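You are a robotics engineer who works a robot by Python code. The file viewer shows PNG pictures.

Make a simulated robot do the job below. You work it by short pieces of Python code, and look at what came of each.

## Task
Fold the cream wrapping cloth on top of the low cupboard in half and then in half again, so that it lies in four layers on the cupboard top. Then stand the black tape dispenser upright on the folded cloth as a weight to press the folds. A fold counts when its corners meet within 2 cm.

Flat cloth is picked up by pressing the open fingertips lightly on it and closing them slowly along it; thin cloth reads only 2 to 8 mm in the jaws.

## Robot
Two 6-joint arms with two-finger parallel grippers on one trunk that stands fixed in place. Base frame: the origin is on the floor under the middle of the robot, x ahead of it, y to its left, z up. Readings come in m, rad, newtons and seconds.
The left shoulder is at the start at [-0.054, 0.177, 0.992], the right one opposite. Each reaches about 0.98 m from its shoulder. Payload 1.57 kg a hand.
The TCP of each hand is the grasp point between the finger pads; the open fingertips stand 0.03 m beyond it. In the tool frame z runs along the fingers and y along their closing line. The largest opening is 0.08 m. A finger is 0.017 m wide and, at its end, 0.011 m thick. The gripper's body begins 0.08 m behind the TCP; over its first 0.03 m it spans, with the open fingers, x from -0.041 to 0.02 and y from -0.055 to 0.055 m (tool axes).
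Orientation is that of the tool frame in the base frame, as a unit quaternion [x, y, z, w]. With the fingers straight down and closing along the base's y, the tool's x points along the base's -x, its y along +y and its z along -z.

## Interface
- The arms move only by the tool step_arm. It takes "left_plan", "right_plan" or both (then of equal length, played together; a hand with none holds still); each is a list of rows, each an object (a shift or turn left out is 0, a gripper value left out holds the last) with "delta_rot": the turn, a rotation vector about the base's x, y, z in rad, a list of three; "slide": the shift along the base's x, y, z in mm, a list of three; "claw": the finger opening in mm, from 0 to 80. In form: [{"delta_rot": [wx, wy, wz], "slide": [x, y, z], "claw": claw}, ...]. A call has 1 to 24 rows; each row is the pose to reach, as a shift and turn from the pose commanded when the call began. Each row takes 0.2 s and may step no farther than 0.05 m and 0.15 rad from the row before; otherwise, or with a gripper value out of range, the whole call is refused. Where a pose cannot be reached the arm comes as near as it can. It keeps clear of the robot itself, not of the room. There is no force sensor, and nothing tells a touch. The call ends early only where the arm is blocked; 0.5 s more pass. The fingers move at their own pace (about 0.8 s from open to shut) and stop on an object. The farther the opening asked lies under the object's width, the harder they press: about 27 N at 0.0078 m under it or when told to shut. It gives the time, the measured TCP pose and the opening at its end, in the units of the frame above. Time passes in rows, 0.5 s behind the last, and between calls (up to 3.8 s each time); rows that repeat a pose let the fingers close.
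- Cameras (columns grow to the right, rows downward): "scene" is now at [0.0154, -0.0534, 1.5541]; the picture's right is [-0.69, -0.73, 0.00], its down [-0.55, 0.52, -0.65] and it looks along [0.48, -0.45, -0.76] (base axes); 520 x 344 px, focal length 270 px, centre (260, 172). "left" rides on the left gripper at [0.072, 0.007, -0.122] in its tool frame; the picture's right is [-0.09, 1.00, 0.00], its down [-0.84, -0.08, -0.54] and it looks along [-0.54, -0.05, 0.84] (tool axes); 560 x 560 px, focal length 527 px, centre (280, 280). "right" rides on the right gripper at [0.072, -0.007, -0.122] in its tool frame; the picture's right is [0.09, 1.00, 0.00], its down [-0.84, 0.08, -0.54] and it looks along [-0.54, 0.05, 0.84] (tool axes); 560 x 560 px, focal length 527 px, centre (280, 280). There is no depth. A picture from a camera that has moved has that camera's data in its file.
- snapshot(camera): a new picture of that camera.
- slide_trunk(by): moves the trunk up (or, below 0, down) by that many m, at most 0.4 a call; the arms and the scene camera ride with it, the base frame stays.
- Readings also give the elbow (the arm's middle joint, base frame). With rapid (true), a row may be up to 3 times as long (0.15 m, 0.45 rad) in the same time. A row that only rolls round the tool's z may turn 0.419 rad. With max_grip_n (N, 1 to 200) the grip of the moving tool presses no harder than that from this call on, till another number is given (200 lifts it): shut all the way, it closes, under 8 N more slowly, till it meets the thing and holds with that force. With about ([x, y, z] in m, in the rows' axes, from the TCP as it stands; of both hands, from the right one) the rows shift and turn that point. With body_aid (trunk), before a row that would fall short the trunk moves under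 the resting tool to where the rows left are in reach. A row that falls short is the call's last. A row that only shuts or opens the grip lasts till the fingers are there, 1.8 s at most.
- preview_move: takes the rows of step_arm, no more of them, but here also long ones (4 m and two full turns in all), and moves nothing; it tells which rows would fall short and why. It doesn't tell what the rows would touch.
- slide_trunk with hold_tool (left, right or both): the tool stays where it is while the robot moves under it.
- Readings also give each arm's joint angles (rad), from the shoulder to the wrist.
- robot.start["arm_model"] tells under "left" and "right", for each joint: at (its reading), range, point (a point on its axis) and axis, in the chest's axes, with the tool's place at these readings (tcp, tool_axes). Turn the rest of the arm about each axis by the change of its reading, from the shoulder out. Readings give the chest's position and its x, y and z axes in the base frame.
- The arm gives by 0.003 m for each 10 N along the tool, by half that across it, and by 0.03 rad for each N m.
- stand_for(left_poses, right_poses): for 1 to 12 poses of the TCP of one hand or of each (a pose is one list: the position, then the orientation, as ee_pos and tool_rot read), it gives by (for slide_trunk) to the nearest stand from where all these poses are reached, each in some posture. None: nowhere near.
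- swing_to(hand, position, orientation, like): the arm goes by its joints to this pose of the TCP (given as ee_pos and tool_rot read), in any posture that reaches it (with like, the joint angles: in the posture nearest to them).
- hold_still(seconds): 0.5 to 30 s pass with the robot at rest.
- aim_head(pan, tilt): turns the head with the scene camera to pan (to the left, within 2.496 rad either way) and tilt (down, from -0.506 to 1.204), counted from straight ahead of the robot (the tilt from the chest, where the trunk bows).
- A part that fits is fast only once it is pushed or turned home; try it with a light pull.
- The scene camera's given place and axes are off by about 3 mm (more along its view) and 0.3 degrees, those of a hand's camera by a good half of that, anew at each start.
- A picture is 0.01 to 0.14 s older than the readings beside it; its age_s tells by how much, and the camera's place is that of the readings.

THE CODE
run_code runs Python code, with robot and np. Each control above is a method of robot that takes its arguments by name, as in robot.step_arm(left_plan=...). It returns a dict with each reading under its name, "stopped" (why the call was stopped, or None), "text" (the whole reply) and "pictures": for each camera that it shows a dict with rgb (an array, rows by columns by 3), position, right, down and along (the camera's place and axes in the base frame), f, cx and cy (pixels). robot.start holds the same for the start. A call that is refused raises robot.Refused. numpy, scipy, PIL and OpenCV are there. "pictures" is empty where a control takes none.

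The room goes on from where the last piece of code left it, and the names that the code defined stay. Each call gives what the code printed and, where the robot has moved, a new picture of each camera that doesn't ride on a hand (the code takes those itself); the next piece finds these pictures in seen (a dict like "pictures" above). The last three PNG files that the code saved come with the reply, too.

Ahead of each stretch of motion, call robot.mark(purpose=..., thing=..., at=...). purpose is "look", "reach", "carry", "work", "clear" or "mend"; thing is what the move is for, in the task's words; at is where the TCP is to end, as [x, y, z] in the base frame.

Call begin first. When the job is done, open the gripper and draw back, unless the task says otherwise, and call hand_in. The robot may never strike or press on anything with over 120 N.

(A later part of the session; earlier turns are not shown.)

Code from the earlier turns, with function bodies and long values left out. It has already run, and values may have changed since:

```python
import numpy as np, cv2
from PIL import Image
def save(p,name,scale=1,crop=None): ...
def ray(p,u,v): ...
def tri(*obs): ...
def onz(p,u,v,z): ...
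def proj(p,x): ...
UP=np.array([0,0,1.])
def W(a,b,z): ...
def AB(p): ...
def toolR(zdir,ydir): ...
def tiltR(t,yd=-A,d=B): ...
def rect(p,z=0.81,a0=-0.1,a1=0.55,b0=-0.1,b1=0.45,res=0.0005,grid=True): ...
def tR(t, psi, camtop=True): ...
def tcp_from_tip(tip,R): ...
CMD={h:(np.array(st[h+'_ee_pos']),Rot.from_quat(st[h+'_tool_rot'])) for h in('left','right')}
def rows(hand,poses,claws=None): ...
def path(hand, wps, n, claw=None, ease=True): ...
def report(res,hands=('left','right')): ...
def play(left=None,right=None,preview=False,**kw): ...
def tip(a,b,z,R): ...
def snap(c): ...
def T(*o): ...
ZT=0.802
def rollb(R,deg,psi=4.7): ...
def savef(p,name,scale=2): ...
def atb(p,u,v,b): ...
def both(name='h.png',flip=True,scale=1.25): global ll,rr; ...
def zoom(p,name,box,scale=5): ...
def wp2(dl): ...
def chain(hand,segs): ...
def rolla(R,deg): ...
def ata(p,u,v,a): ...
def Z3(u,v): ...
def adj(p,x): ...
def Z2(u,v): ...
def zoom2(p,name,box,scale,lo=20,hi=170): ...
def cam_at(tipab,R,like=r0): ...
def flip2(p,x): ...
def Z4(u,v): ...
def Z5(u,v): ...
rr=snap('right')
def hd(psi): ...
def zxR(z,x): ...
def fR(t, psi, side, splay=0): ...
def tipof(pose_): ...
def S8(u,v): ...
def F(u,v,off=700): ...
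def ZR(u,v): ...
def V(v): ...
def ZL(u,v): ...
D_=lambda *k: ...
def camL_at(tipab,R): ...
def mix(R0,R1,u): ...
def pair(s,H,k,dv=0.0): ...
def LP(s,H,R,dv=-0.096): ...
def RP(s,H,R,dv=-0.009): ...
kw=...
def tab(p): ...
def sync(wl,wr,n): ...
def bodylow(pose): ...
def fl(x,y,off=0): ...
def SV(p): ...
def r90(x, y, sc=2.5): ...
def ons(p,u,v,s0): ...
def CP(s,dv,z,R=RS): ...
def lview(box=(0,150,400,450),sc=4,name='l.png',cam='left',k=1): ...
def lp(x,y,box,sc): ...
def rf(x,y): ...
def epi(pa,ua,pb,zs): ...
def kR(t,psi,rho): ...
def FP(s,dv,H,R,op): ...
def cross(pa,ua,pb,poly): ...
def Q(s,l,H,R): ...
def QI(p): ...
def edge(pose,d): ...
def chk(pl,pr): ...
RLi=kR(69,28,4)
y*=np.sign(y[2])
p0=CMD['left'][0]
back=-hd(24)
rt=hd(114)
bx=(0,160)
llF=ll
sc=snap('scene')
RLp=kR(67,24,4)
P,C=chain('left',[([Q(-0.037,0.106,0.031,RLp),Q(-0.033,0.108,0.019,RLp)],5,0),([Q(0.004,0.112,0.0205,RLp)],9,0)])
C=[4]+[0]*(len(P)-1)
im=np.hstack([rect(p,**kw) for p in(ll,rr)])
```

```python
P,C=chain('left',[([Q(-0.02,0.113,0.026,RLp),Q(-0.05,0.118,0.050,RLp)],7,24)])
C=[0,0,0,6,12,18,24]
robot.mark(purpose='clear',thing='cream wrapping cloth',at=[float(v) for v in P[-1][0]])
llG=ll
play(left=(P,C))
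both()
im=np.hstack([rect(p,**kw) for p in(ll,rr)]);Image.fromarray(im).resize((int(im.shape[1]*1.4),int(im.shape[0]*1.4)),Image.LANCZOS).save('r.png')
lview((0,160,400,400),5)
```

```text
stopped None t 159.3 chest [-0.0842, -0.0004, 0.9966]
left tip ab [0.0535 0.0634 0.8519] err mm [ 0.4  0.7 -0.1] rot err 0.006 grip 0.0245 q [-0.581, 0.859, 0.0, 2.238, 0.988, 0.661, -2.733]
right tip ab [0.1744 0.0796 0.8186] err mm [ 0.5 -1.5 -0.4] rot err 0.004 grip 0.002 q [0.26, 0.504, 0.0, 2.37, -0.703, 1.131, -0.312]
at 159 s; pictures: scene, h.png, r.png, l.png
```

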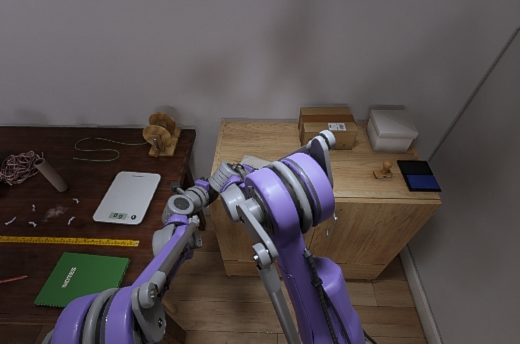

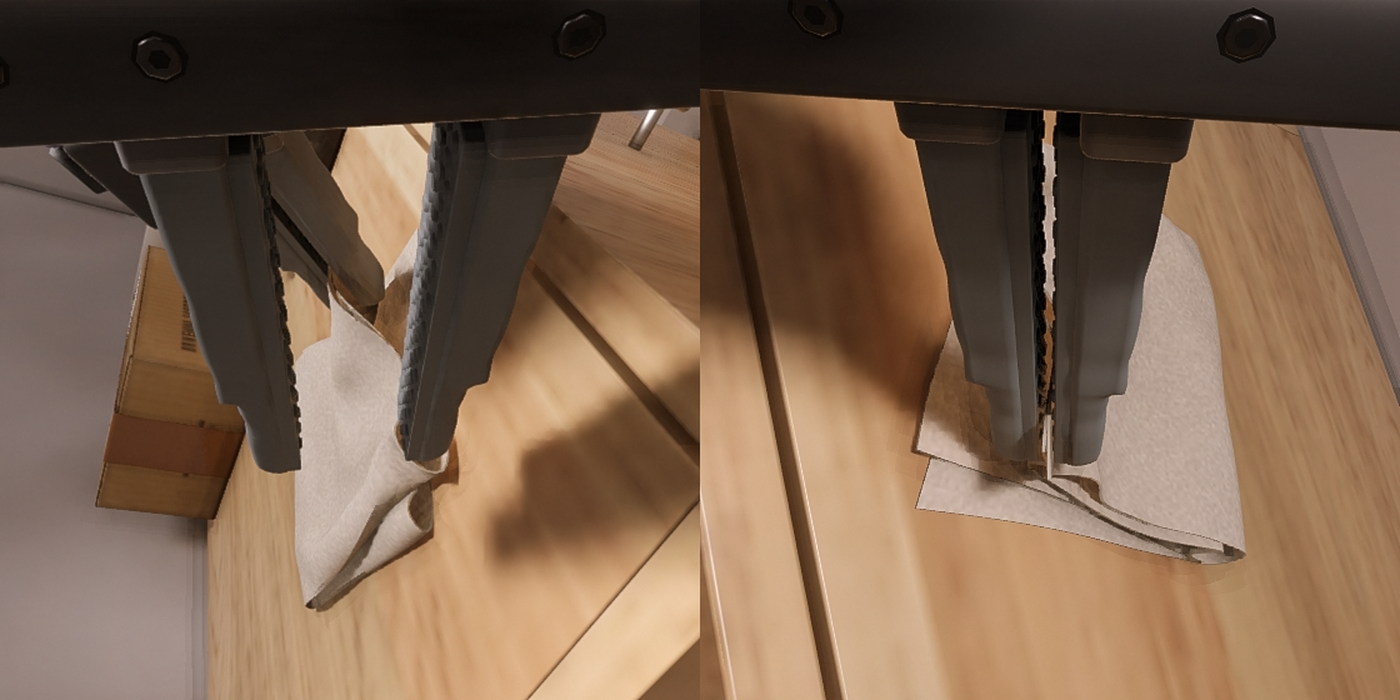

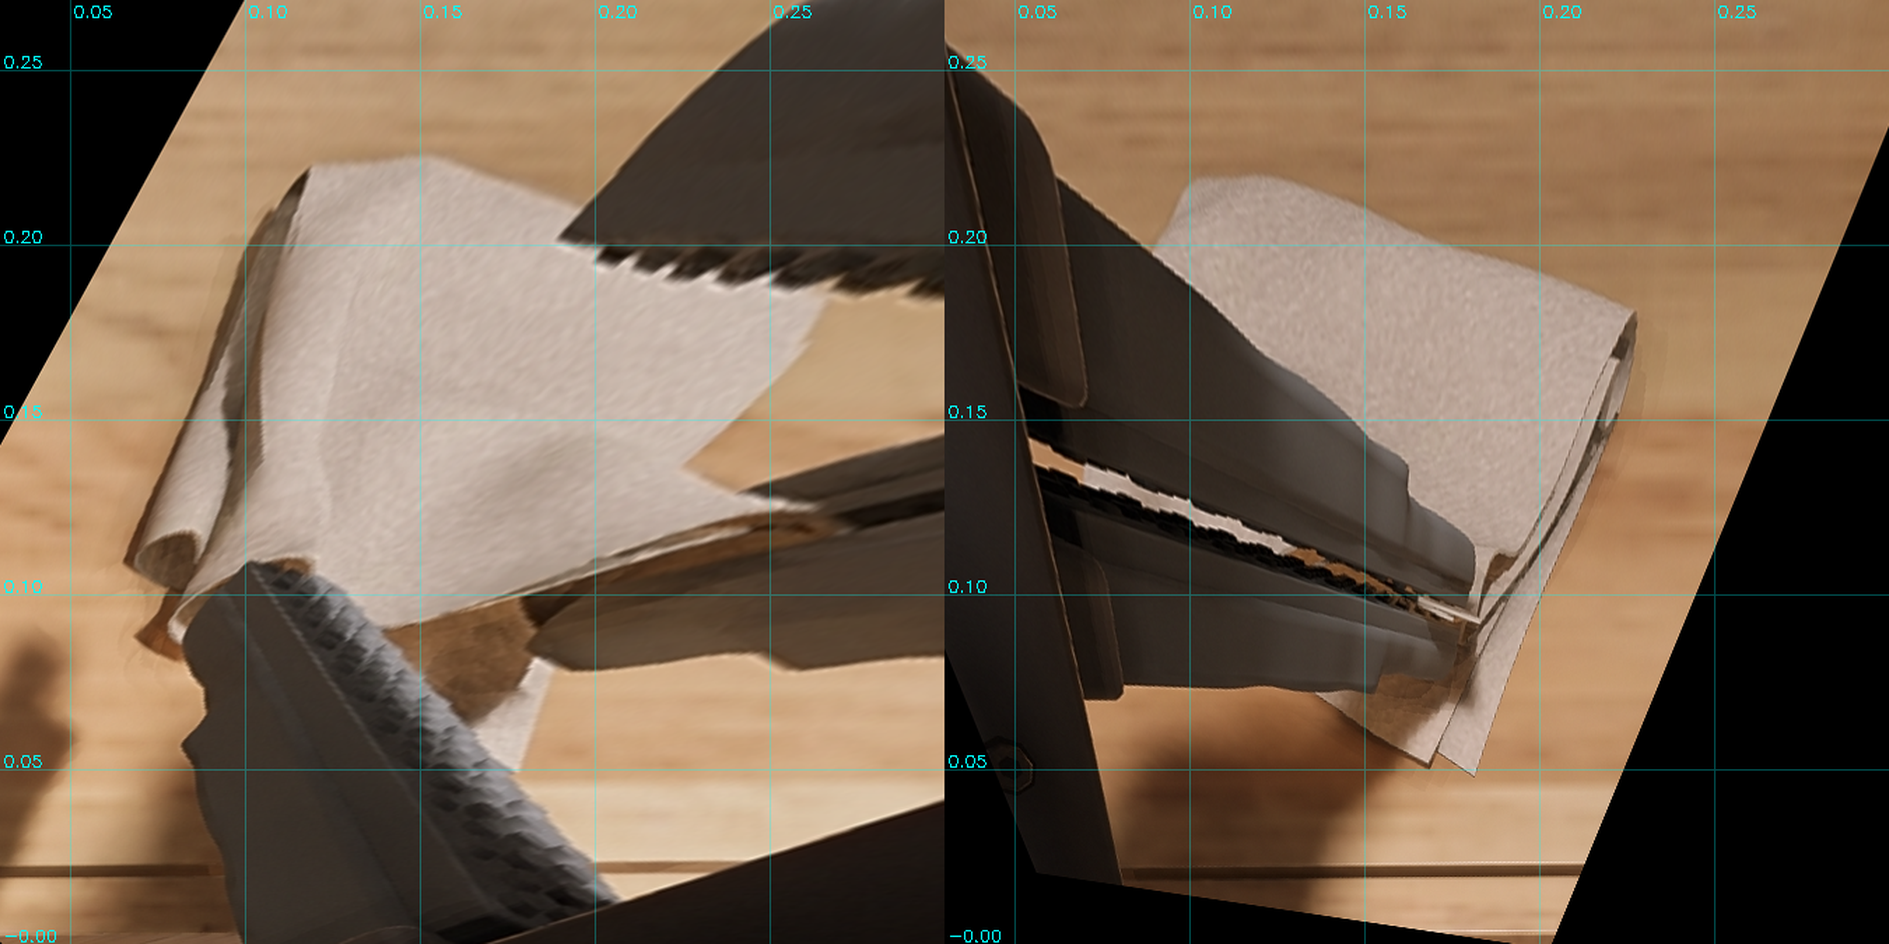

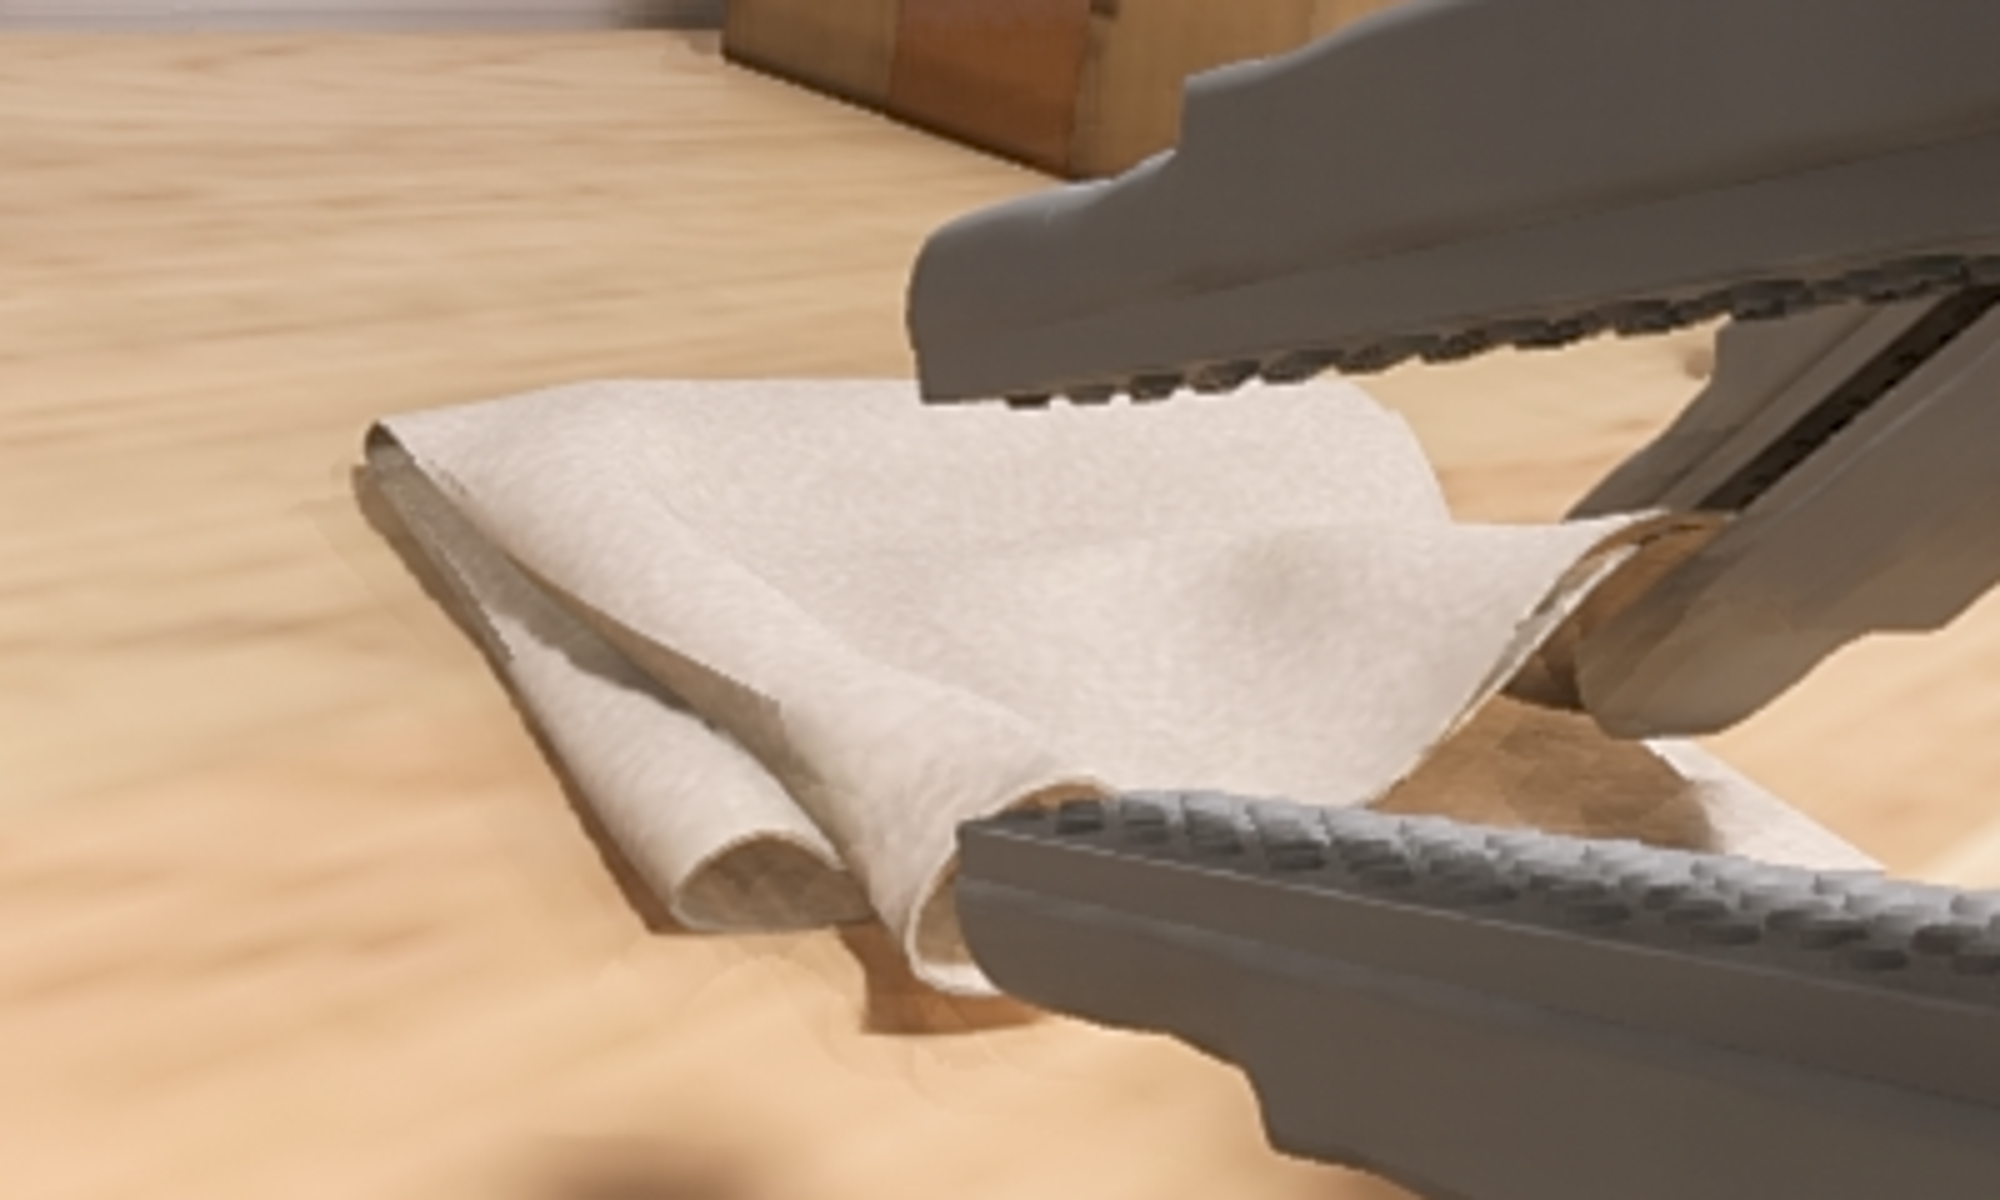

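```python
bx=(0,160)
for n,a,b in(('NM',(552,1003),(673,898)),('apex',(163,500),(366,440)),('apextop',(178,482),(380,422)),('botleft',(875,1098),(915,970))):
    x,e=T((llF,*lp(*a,bx,5)),(ll,*lp(*b,bx,5)));print(n,QI(x),e)
for n,q in dict(NM=(673,898),shNM=(652,932),shFM=(862,1030),bl=(915,970),left=(908,930),top=(1080,780),sh=(352,468)).items():
    print(n,[QI(AB(onz(ll,*lp(*q,bx,5),ZT+z))).tolist() for z in(-0.0015,0.003,0.007,0.012,0.02)])
# apex with the right camera
for z in(0.004,0.008,0.012): print(z,QI(AB(onz(rr,*proj(rr,W(0.102,0.219,ZT+0.001)),ZT+z))),QI(AB(onz(ll,*lp(380,422,bx,5),ZT+z))),QI(AB(onz(rr,*proj(rr,W(0.123,0.219,ZT+0.001)),ZT+z))),QI(AB(onz(rr,*proj(rr,W(0.227,0.18,ZT+0.001)),ZT+z))))
# held loop in the tool frame
pose=Q(0.021,0.0965,0.025,RLi);p,R=pose
cam=p+R.apply([0.072,0.007,-0.122]);ri=R.apply([-0.09,1,0]);dn=R.apply([-0.84,-0.08,-0.54]);al=R.apply([-0.54,-0.05,0.84])
for n,q,xs in(('padedge',(950,490),(0.0085,)),('wall',(925,600),(0.0105,0.014)),('low',(1000,780),(0.008,0.012)),('bottom',(1060,805),(0.0,0.006))):
    u,v=lp(*q,bx,4);d=al+ri*(u-280)/527+dn*(v-280)/527
    for x0 in xs:
        n_=R.apply([1,0,0]);t=(x0-(cam-p)@n_)/(d@n_);X=cam+t*d;print(n,x0,QI(AB(X)),R.inv().apply(X-p).round(4))
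```

```text
NM [-0.0439  0.1385  0.0269] [0.0003, 0.0003]
apex [0.0937 0.1265 0.0086] [0.0003, 0.0003]
apextop [0.1205 0.1188 0.0015] [0.0002, 0.0002]
botleft [-0.0838  0.1409  0.044 ] [0.0, 0.0]
NM [[0.0073, 0.1199, -0.0015], [-0.0009, 0.1229, 0.003], [-0.0081, 0.1256, 0.007], [-0.0172, 0.1289, 0.012], [-0.0318, 0.1342, 0.02]]
shNM [[0.0016, 0.1234, -0.0015], [-0.0064, 0.1263, 0.003], [-0.0135, 0.1288, 0.007], [-0.0223, 0.132, 0.012], [-0.0365, 0.1371, 0.02]]
shFM [[-0.0157, 0.1121, -0.0015], [-0.0229, 0.1154, 0.003], [-0.0294, 0.1183, 0.007], [-0.0375, 0.122, 0.012], [-0.0504, 0.1279, 0.02]]
bl [[-0.0066, 0.1041, -0.0015], [-0.0143, 0.1077, 0.003], [-0.021, 0.111, 0.007], [-0.0295, 0.115, 0.012], [-0.0431, 0.1215, 0.02]]
left [[0.0002, 0.102, -0.0015], [-0.0077, 0.1057, 0.003], [-0.0147, 0.1091, 0.007], [-0.0235, 0.1132, 0.012], [-0.0376, 0.1198, 0.02]]
top [[0.029, 0.073, -0.0015], [0.02, 0.0779, 0.003], [0.0119, 0.0822, 0.007], [0.0018, 0.0876, 0.012], [-0.0143, 0.0963, 0.02]]
sh [[0.1125, 0.1236, -0.0015], [0.1, 0.1265, 0.003], [0.089, 0.129, 0.007], [0.0751, 0.1322, 0.012], [0.053, 0.1372, 0.02]]
0.004 [0.107  0.1289 0.004 ] [0.1132 0.1208 0.004 ] [0.1173 0.1098 0.004 ] [0.1347 0.0005 0.004 ]
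0.008 [0.1013 0.1236 0.008 ] [0.1016 0.1235 0.008 ] [0.1112 0.1051 0.008 ] [ 0.1281 -0.0008  0.008 ]
0.012 [0.0956 0.1182 0.012 ] [0.0899 0.1263 0.012 ] [0.1052 0.1003 0.012 ] [ 0.1216 -0.0021  0.012 ]
padedge 0.0085 [-0.0104  0.108   0.0368] [ 0.0085  0.0005 -0.0031]
wall 0.0105 [-0.0122  0.1097  0.0299] [ 0.0105 -0.0064 -0.0023]
wall 0.014 [-0.0186  0.1139  0.0329] [ 0.014  -0.0056 -0.0091]
low 0.008 [-0.0195  0.1071  0.0205] [ 0.008  -0.0181 -0.0057]
low 0.012 [-0.026   0.1118  0.0243] [ 0.012  -0.0165 -0.013 ]
bottom 0.0 [-0.0145  0.0984  0.0151] [ 0.     -0.0219  0.0006]
bottom 0.006 [-0.0236  0.1054  0.0206] [ 0.006  -0.0195 -0.0096]
at 159 s; pictures: none, as the robot has not moved
```

```python
for q in((752,468),(962,260),(1005,735)):
    u,v=lp(*q,bx,4);d=al+ri*(u-280)/527+dn*(v-280)/527;n_=R.apply([1,0,0]);t=(0.0085-(cam-p)@n_)/(d@n_);print(R.inv().apply(cam+t*d-p).round(4))
def FQ(s,l,H,R,op):
    y=R.apply([0,1,0]);y*=np.sign(y[2]);p,_=Q(s,l,H,R);return (p+y*(op/2000+0.0055),R)
RK4=kR(72,24,10)
llH=ll
P,C=path('left',[FQ(-0.036,0.098,0.014,RK4,22)],6,claw=22)
print([round(bodylow(p_),3) for p_ in P])
play(left=(P,C),preview=True)
robot.mark(purpose='mend',thing='cream wrapping cloth',at=[float(v) for v in P[-1][0]])
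play(left=(P,None))
both()
lview((40,200,340,400),6)
```

```text
[0.0085 0.0021 0.0286]
[ 0.0085  0.0149 -0.0071]
[ 0.0085 -0.0149 -0.0078]
[np.float64(0.037), np.float64(0.031), np.float64(0.025), np.float64(0.018), np.float64(0.013), np.float64(0.009)]
every row is in reach
stopped None t 161.0 chest [-0.0843, -0.0004, 0.9966]
left tip ab [0.0766 0.0716 0.8311] err mm [ 1.2  0.3 -0.2] rot err 0.004 grip 0.0245 q [-0.607, 0.948, 0.0, 2.309, 1.108, 0.618, -2.717]
right tip ab [0.1744 0.0794 0.8187] err mm [ 0.5 -1.7 -0.3] rot err 0.004 grip 0.002 q [0.26, 0.504, 0.0, 2.37, -0.703, 1.131, -0.312]
at 161 s; pictures: scene, h.png, l.png
```

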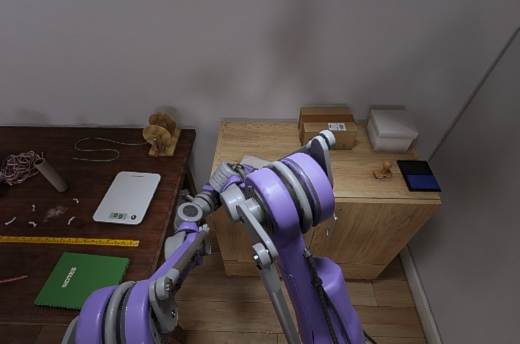

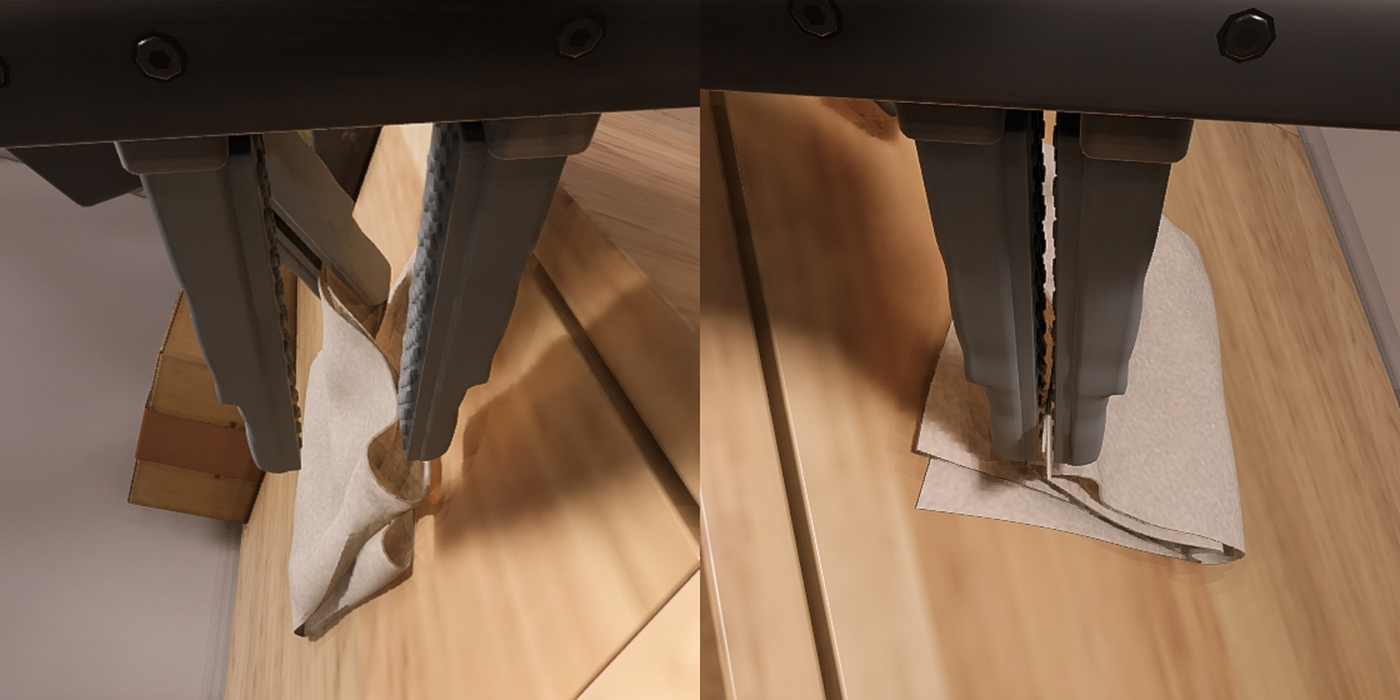

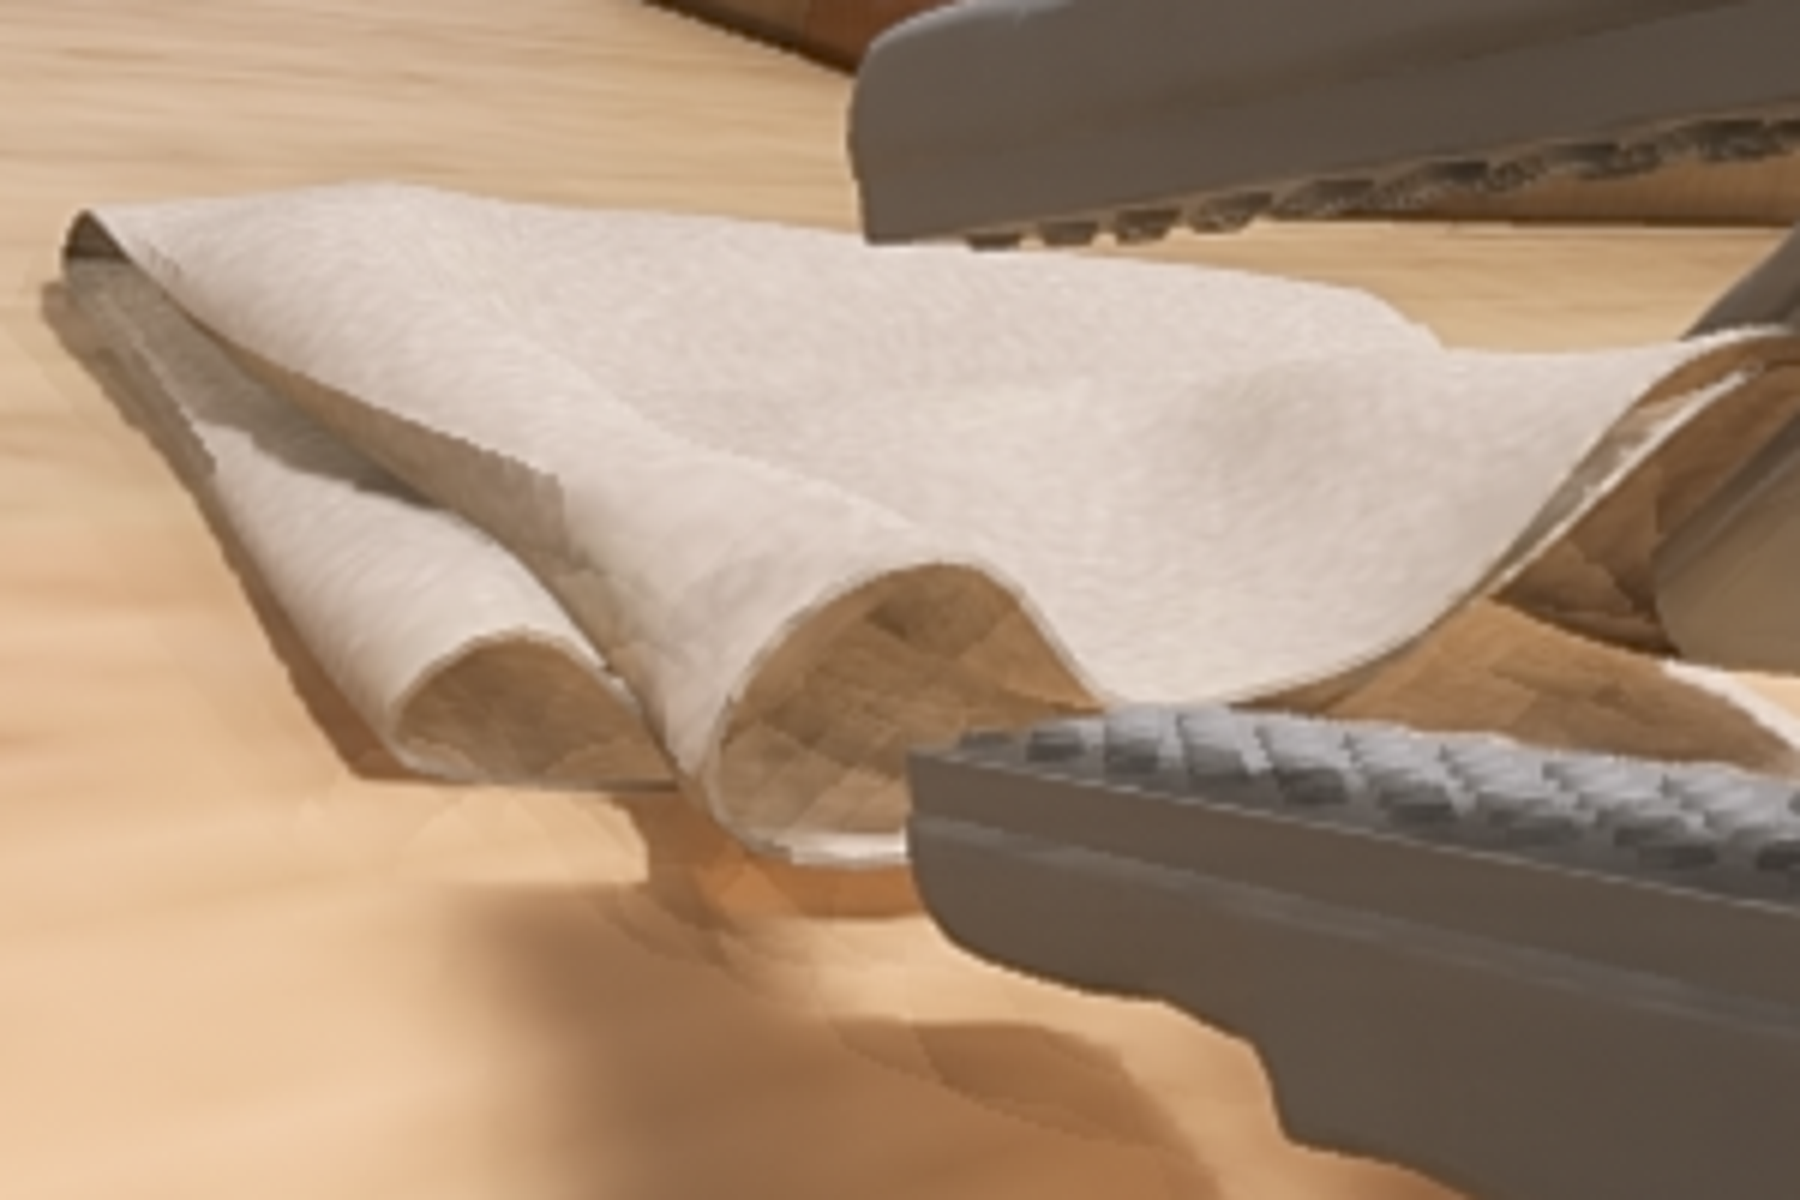

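```python
bx2=(40,200)
for n,a,b in(('NM',(673,898),(390,738)),('NMtop',(770,832),(520,630)),('top',(1075,778),(935,563)),('left',(910,945),(715,790)),('bl',(935,988),(770,855))):
    x,e=T((llH,*lp(*a,(0,160),5)),(ll,*lp(*b,bx2,6)));print(n,QI(x),e)
for n,q in dict(top=(935,563),r1=(1020,595),r2=(1110,695),lt=(790,620),left=(715,790),bl=(770,855),b2=(880,865),sh=(720,915),sh2=(880,915)).items():
    print(n,[QI(AB(onz(ll,*lp(*q,bx2,6),ZT+z))).tolist() for z in(-0.0015,0.003,0.007,0.012,0.016,0.02)])
print(QI(AB(ll['position'])),QI(AB(llH['position'])))
```

```text
NM [ 0.0081  0.1196 -0.0019] [0.0, 0.0]
NMtop [-0.0015  0.1161  0.0092] [0.0002, 0.0002]
top [-0.0137  0.0971  0.0198] [0.0006, 0.0006]
left [-0.0112  0.107   0.0036] [0.0001, 0.0001]
bl [-1.180e-02  1.038e-01 -1.000e-04] [0.0008, 0.0008]
top [[0.0565, 0.0647, -0.0015], [0.0416, 0.0717, 0.003], [0.0283, 0.0779, 0.007], [0.0117, 0.0858, 0.012], [-0.0016, 0.092, 0.016], [-0.0149, 0.0982, 0.02]]
r1 [[0.0501, 0.0601, -0.0015], [0.0355, 0.0674, 0.003], [0.0226, 0.0739, 0.007], [0.0064, 0.082, 0.012], [-0.0065, 0.0885, 0.016], [-0.0195, 0.095, 0.02]]
r2 [[0.0272, 0.0629, -0.0015], [0.0141, 0.07, 0.003], [0.0024, 0.0763, 0.007], [-0.0122, 0.0843, 0.012], [-0.0239, 0.0906, 0.016], [-0.0355, 0.097, 0.02]]
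lt [[0.0379, 0.0836, -0.0015], [0.0241, 0.0895, 0.003], [0.0118, 0.0946, 0.007], [-0.0035, 0.1011, 0.012], [-0.0158, 0.1063, 0.016], [-0.0281, 0.1115, 0.02]]
left [[0.0021, 0.1014, -0.0015], [-0.0095, 0.1061, 0.003], [-0.0198, 0.1103, 0.007], [-0.0327, 0.1156, 0.012], [-0.0429, 0.1198, 0.016], [-0.0532, 0.124, 0.02]]
bl [[-0.0081, 0.1014, -0.0015], [-0.019, 0.1061, 0.003], [-0.0287, 0.1103, 0.007], [-0.0409, 0.1156, 0.012], [-0.0506, 0.1198, 0.016], [-0.0604, 0.124, 0.02]]
b2 [[-0.0086, 0.0947, -0.0015], [-0.0195, 0.0999, 0.003], [-0.0292, 0.1044, 0.007], [-0.0413, 0.1102, 0.012], [-0.051, 0.1147, 0.016], [-0.0607, 0.1193, 0.02]]
sh [[-0.0175, 0.1076, -0.0015], [-0.0278, 0.112, 0.003], [-0.037, 0.1159, 0.007], [-0.0485, 0.1207, 0.012], [-0.0577, 0.1246, 0.016], [-0.067, 0.1284, 0.02]]
sh2 [[-0.0163, 0.0977, -0.0015], [-0.0267, 0.1026, 0.003], [-0.036, 0.1071, 0.007], [-0.0476, 0.1126, 0.012], [-0.0568, 0.117, 0.016], [-0.0661, 0.1214, 0.02]]
[-0.1841  0.1777  0.0709] [-0.1959  0.1943  0.1101]
at 161 s; pictures: none, as the robot has not moved
```

```python
RK5=kR(71,22,10)
P,C=chain('left',[([FQ(-0.024,0.0975,0.0098,RK5,24.5),FQ(-0.010,0.097,0.0098,RK5,24.5),FQ(0.001,0.096,0.0125,RK5,24.5),FQ(0.013,0.095,0.0165,RK5,24.5)],12,24)])
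print([round(bodylow(p_),3) for p_ in P])
play(left=(P,None),preview=True)
robot.mark(purpose='mend',thing='cream wrapping cloth',at=[float(v) for v in P[-1][0]])
play(left=(P,None))
both()
lview((0,160,400,400),5)
```

```text
[np.float64(0.008), np.float64(0.008), np.float64(0.007), np.float64(0.008), np.float64(0.008), np.float64(0.008), np.float64(0.008), np.float64(0.01), np.float64(0.011), np.float64(0.012), np.float64(0.013), np.float64(0.014)]
every row is in reach
stopped None t 163.7 chest [-0.0843, -0.0005, 0.9966]
left tip ab [0.0969 0.1172 0.834 ] err mm [ 0.4  1.4 -1. ] rot err 0.004 grip 0.0245 q [-0.667, 1.018, 0.0, 2.194, 1.014, 0.538, -2.615]
right tip ab [0.1744 0.0795 0.8186] err mm [ 0.6 -1.6 -0.4] rot err 0.004 grip 0.002 q [0.26, 0.504, 0.0, 2.37, -0.705, 1.131, -0.312]
at 164 s; pictures: scene, h.png, l.png
```

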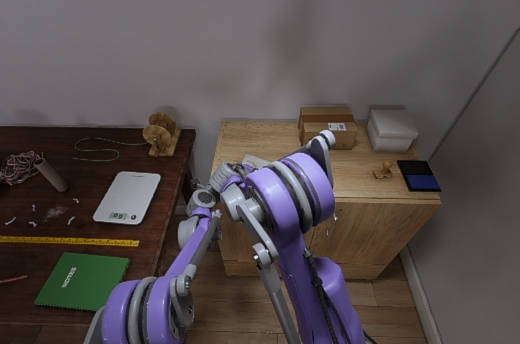

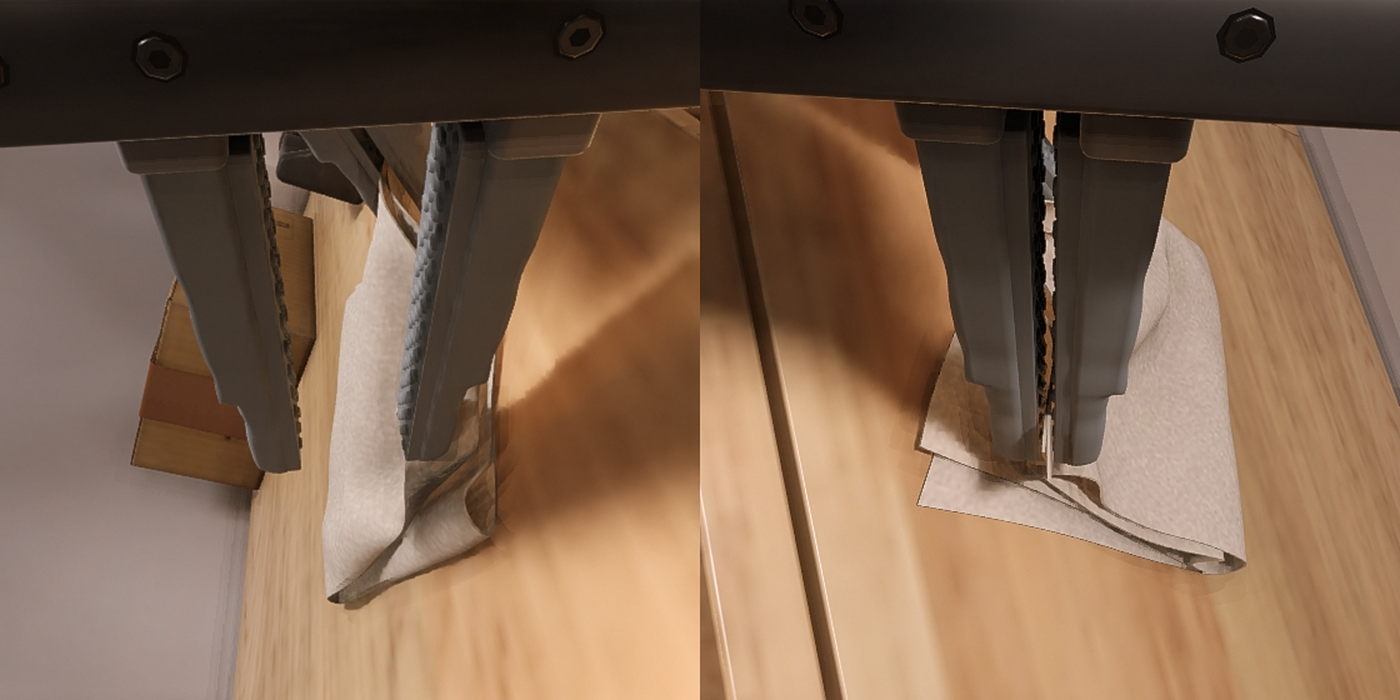

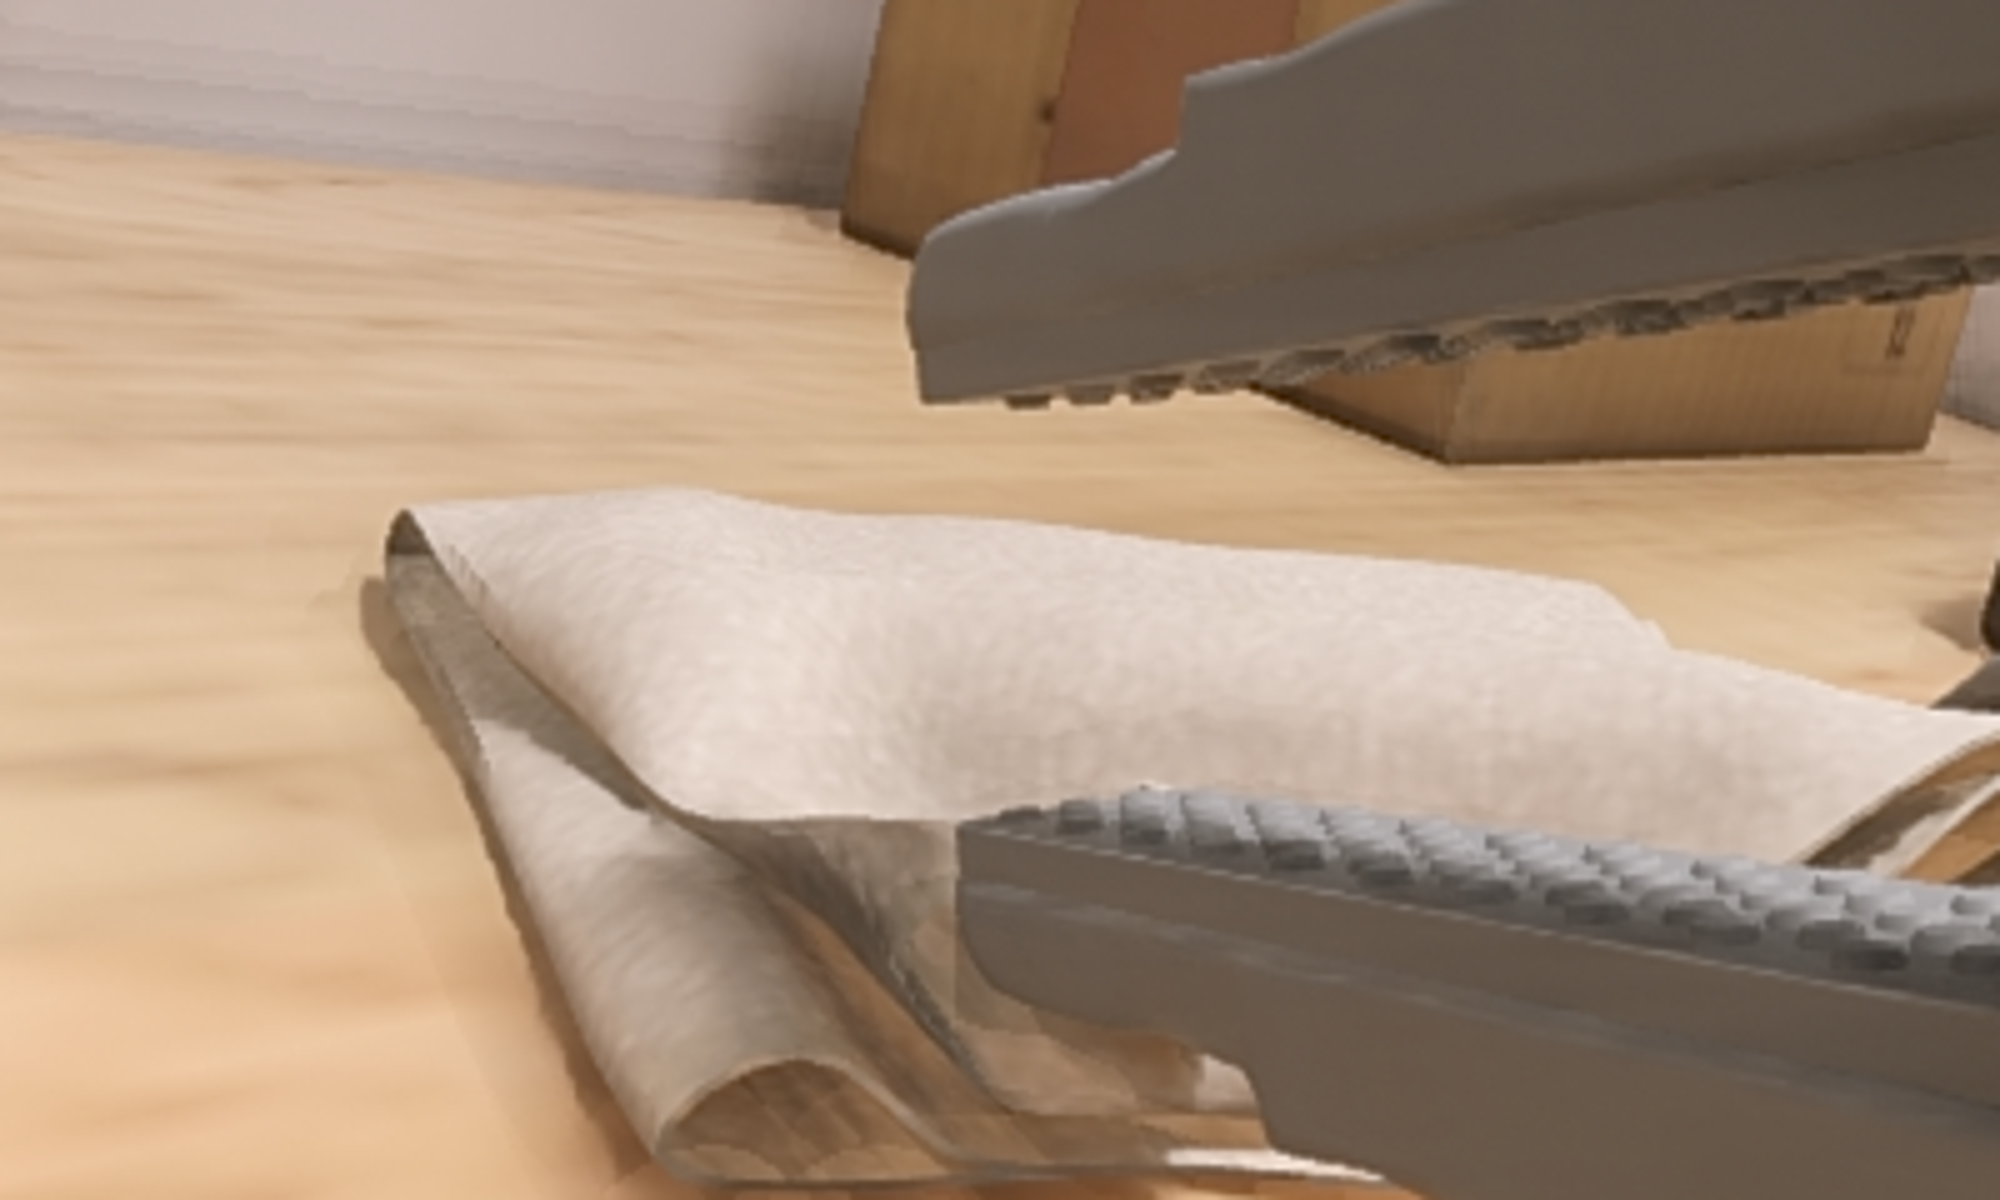

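```python
RRv=fR(28,24,+1,8)
PL,_=chain('left',[([FQ(-0.012,0.098,0.018,RK5,24.5),FQ(-0.040,0.088,0.026,kR(72,27,32),24.5)],9,24)])
PR,_=chain('right',[([CMD['right']],2,0),([Q(0.044,0.010,0.052,RRv)],7,0)])
play((PL,None),(PR,None),preview=True)
robot.mark(purpose='mend',thing='cream wrapping cloth',at=[float(v) for v in PR[-1][0]])
play((PL,None),(PR,None))
both()
zoom2('right','z1.png',(60,160,340,440),5,20,220)
lview((40,160,400,420),5)
```

```text
every row is in reach
stopped None t 165.9 chest [-0.0844, -0.0004, 0.9965]
left tip ab [0.0775 0.066  0.842 ] err mm [ 0.7  0.6 -0.3] rot err 0.005 grip 0.0245 q [-0.593, 0.922, 0.0, 2.288, 1.133, 0.675, -2.372]
right tip ab [0.1815 0.0955 0.8534] err mm [-1.5 -0.6 -0.7] rot err 0.007 grip 0.0021 q [0.459, 0.356, 0.0, 2.176, -0.199, 0.991, -0.761]
at 166 s; pictures: scene, h.png, z1.png, l.png
```

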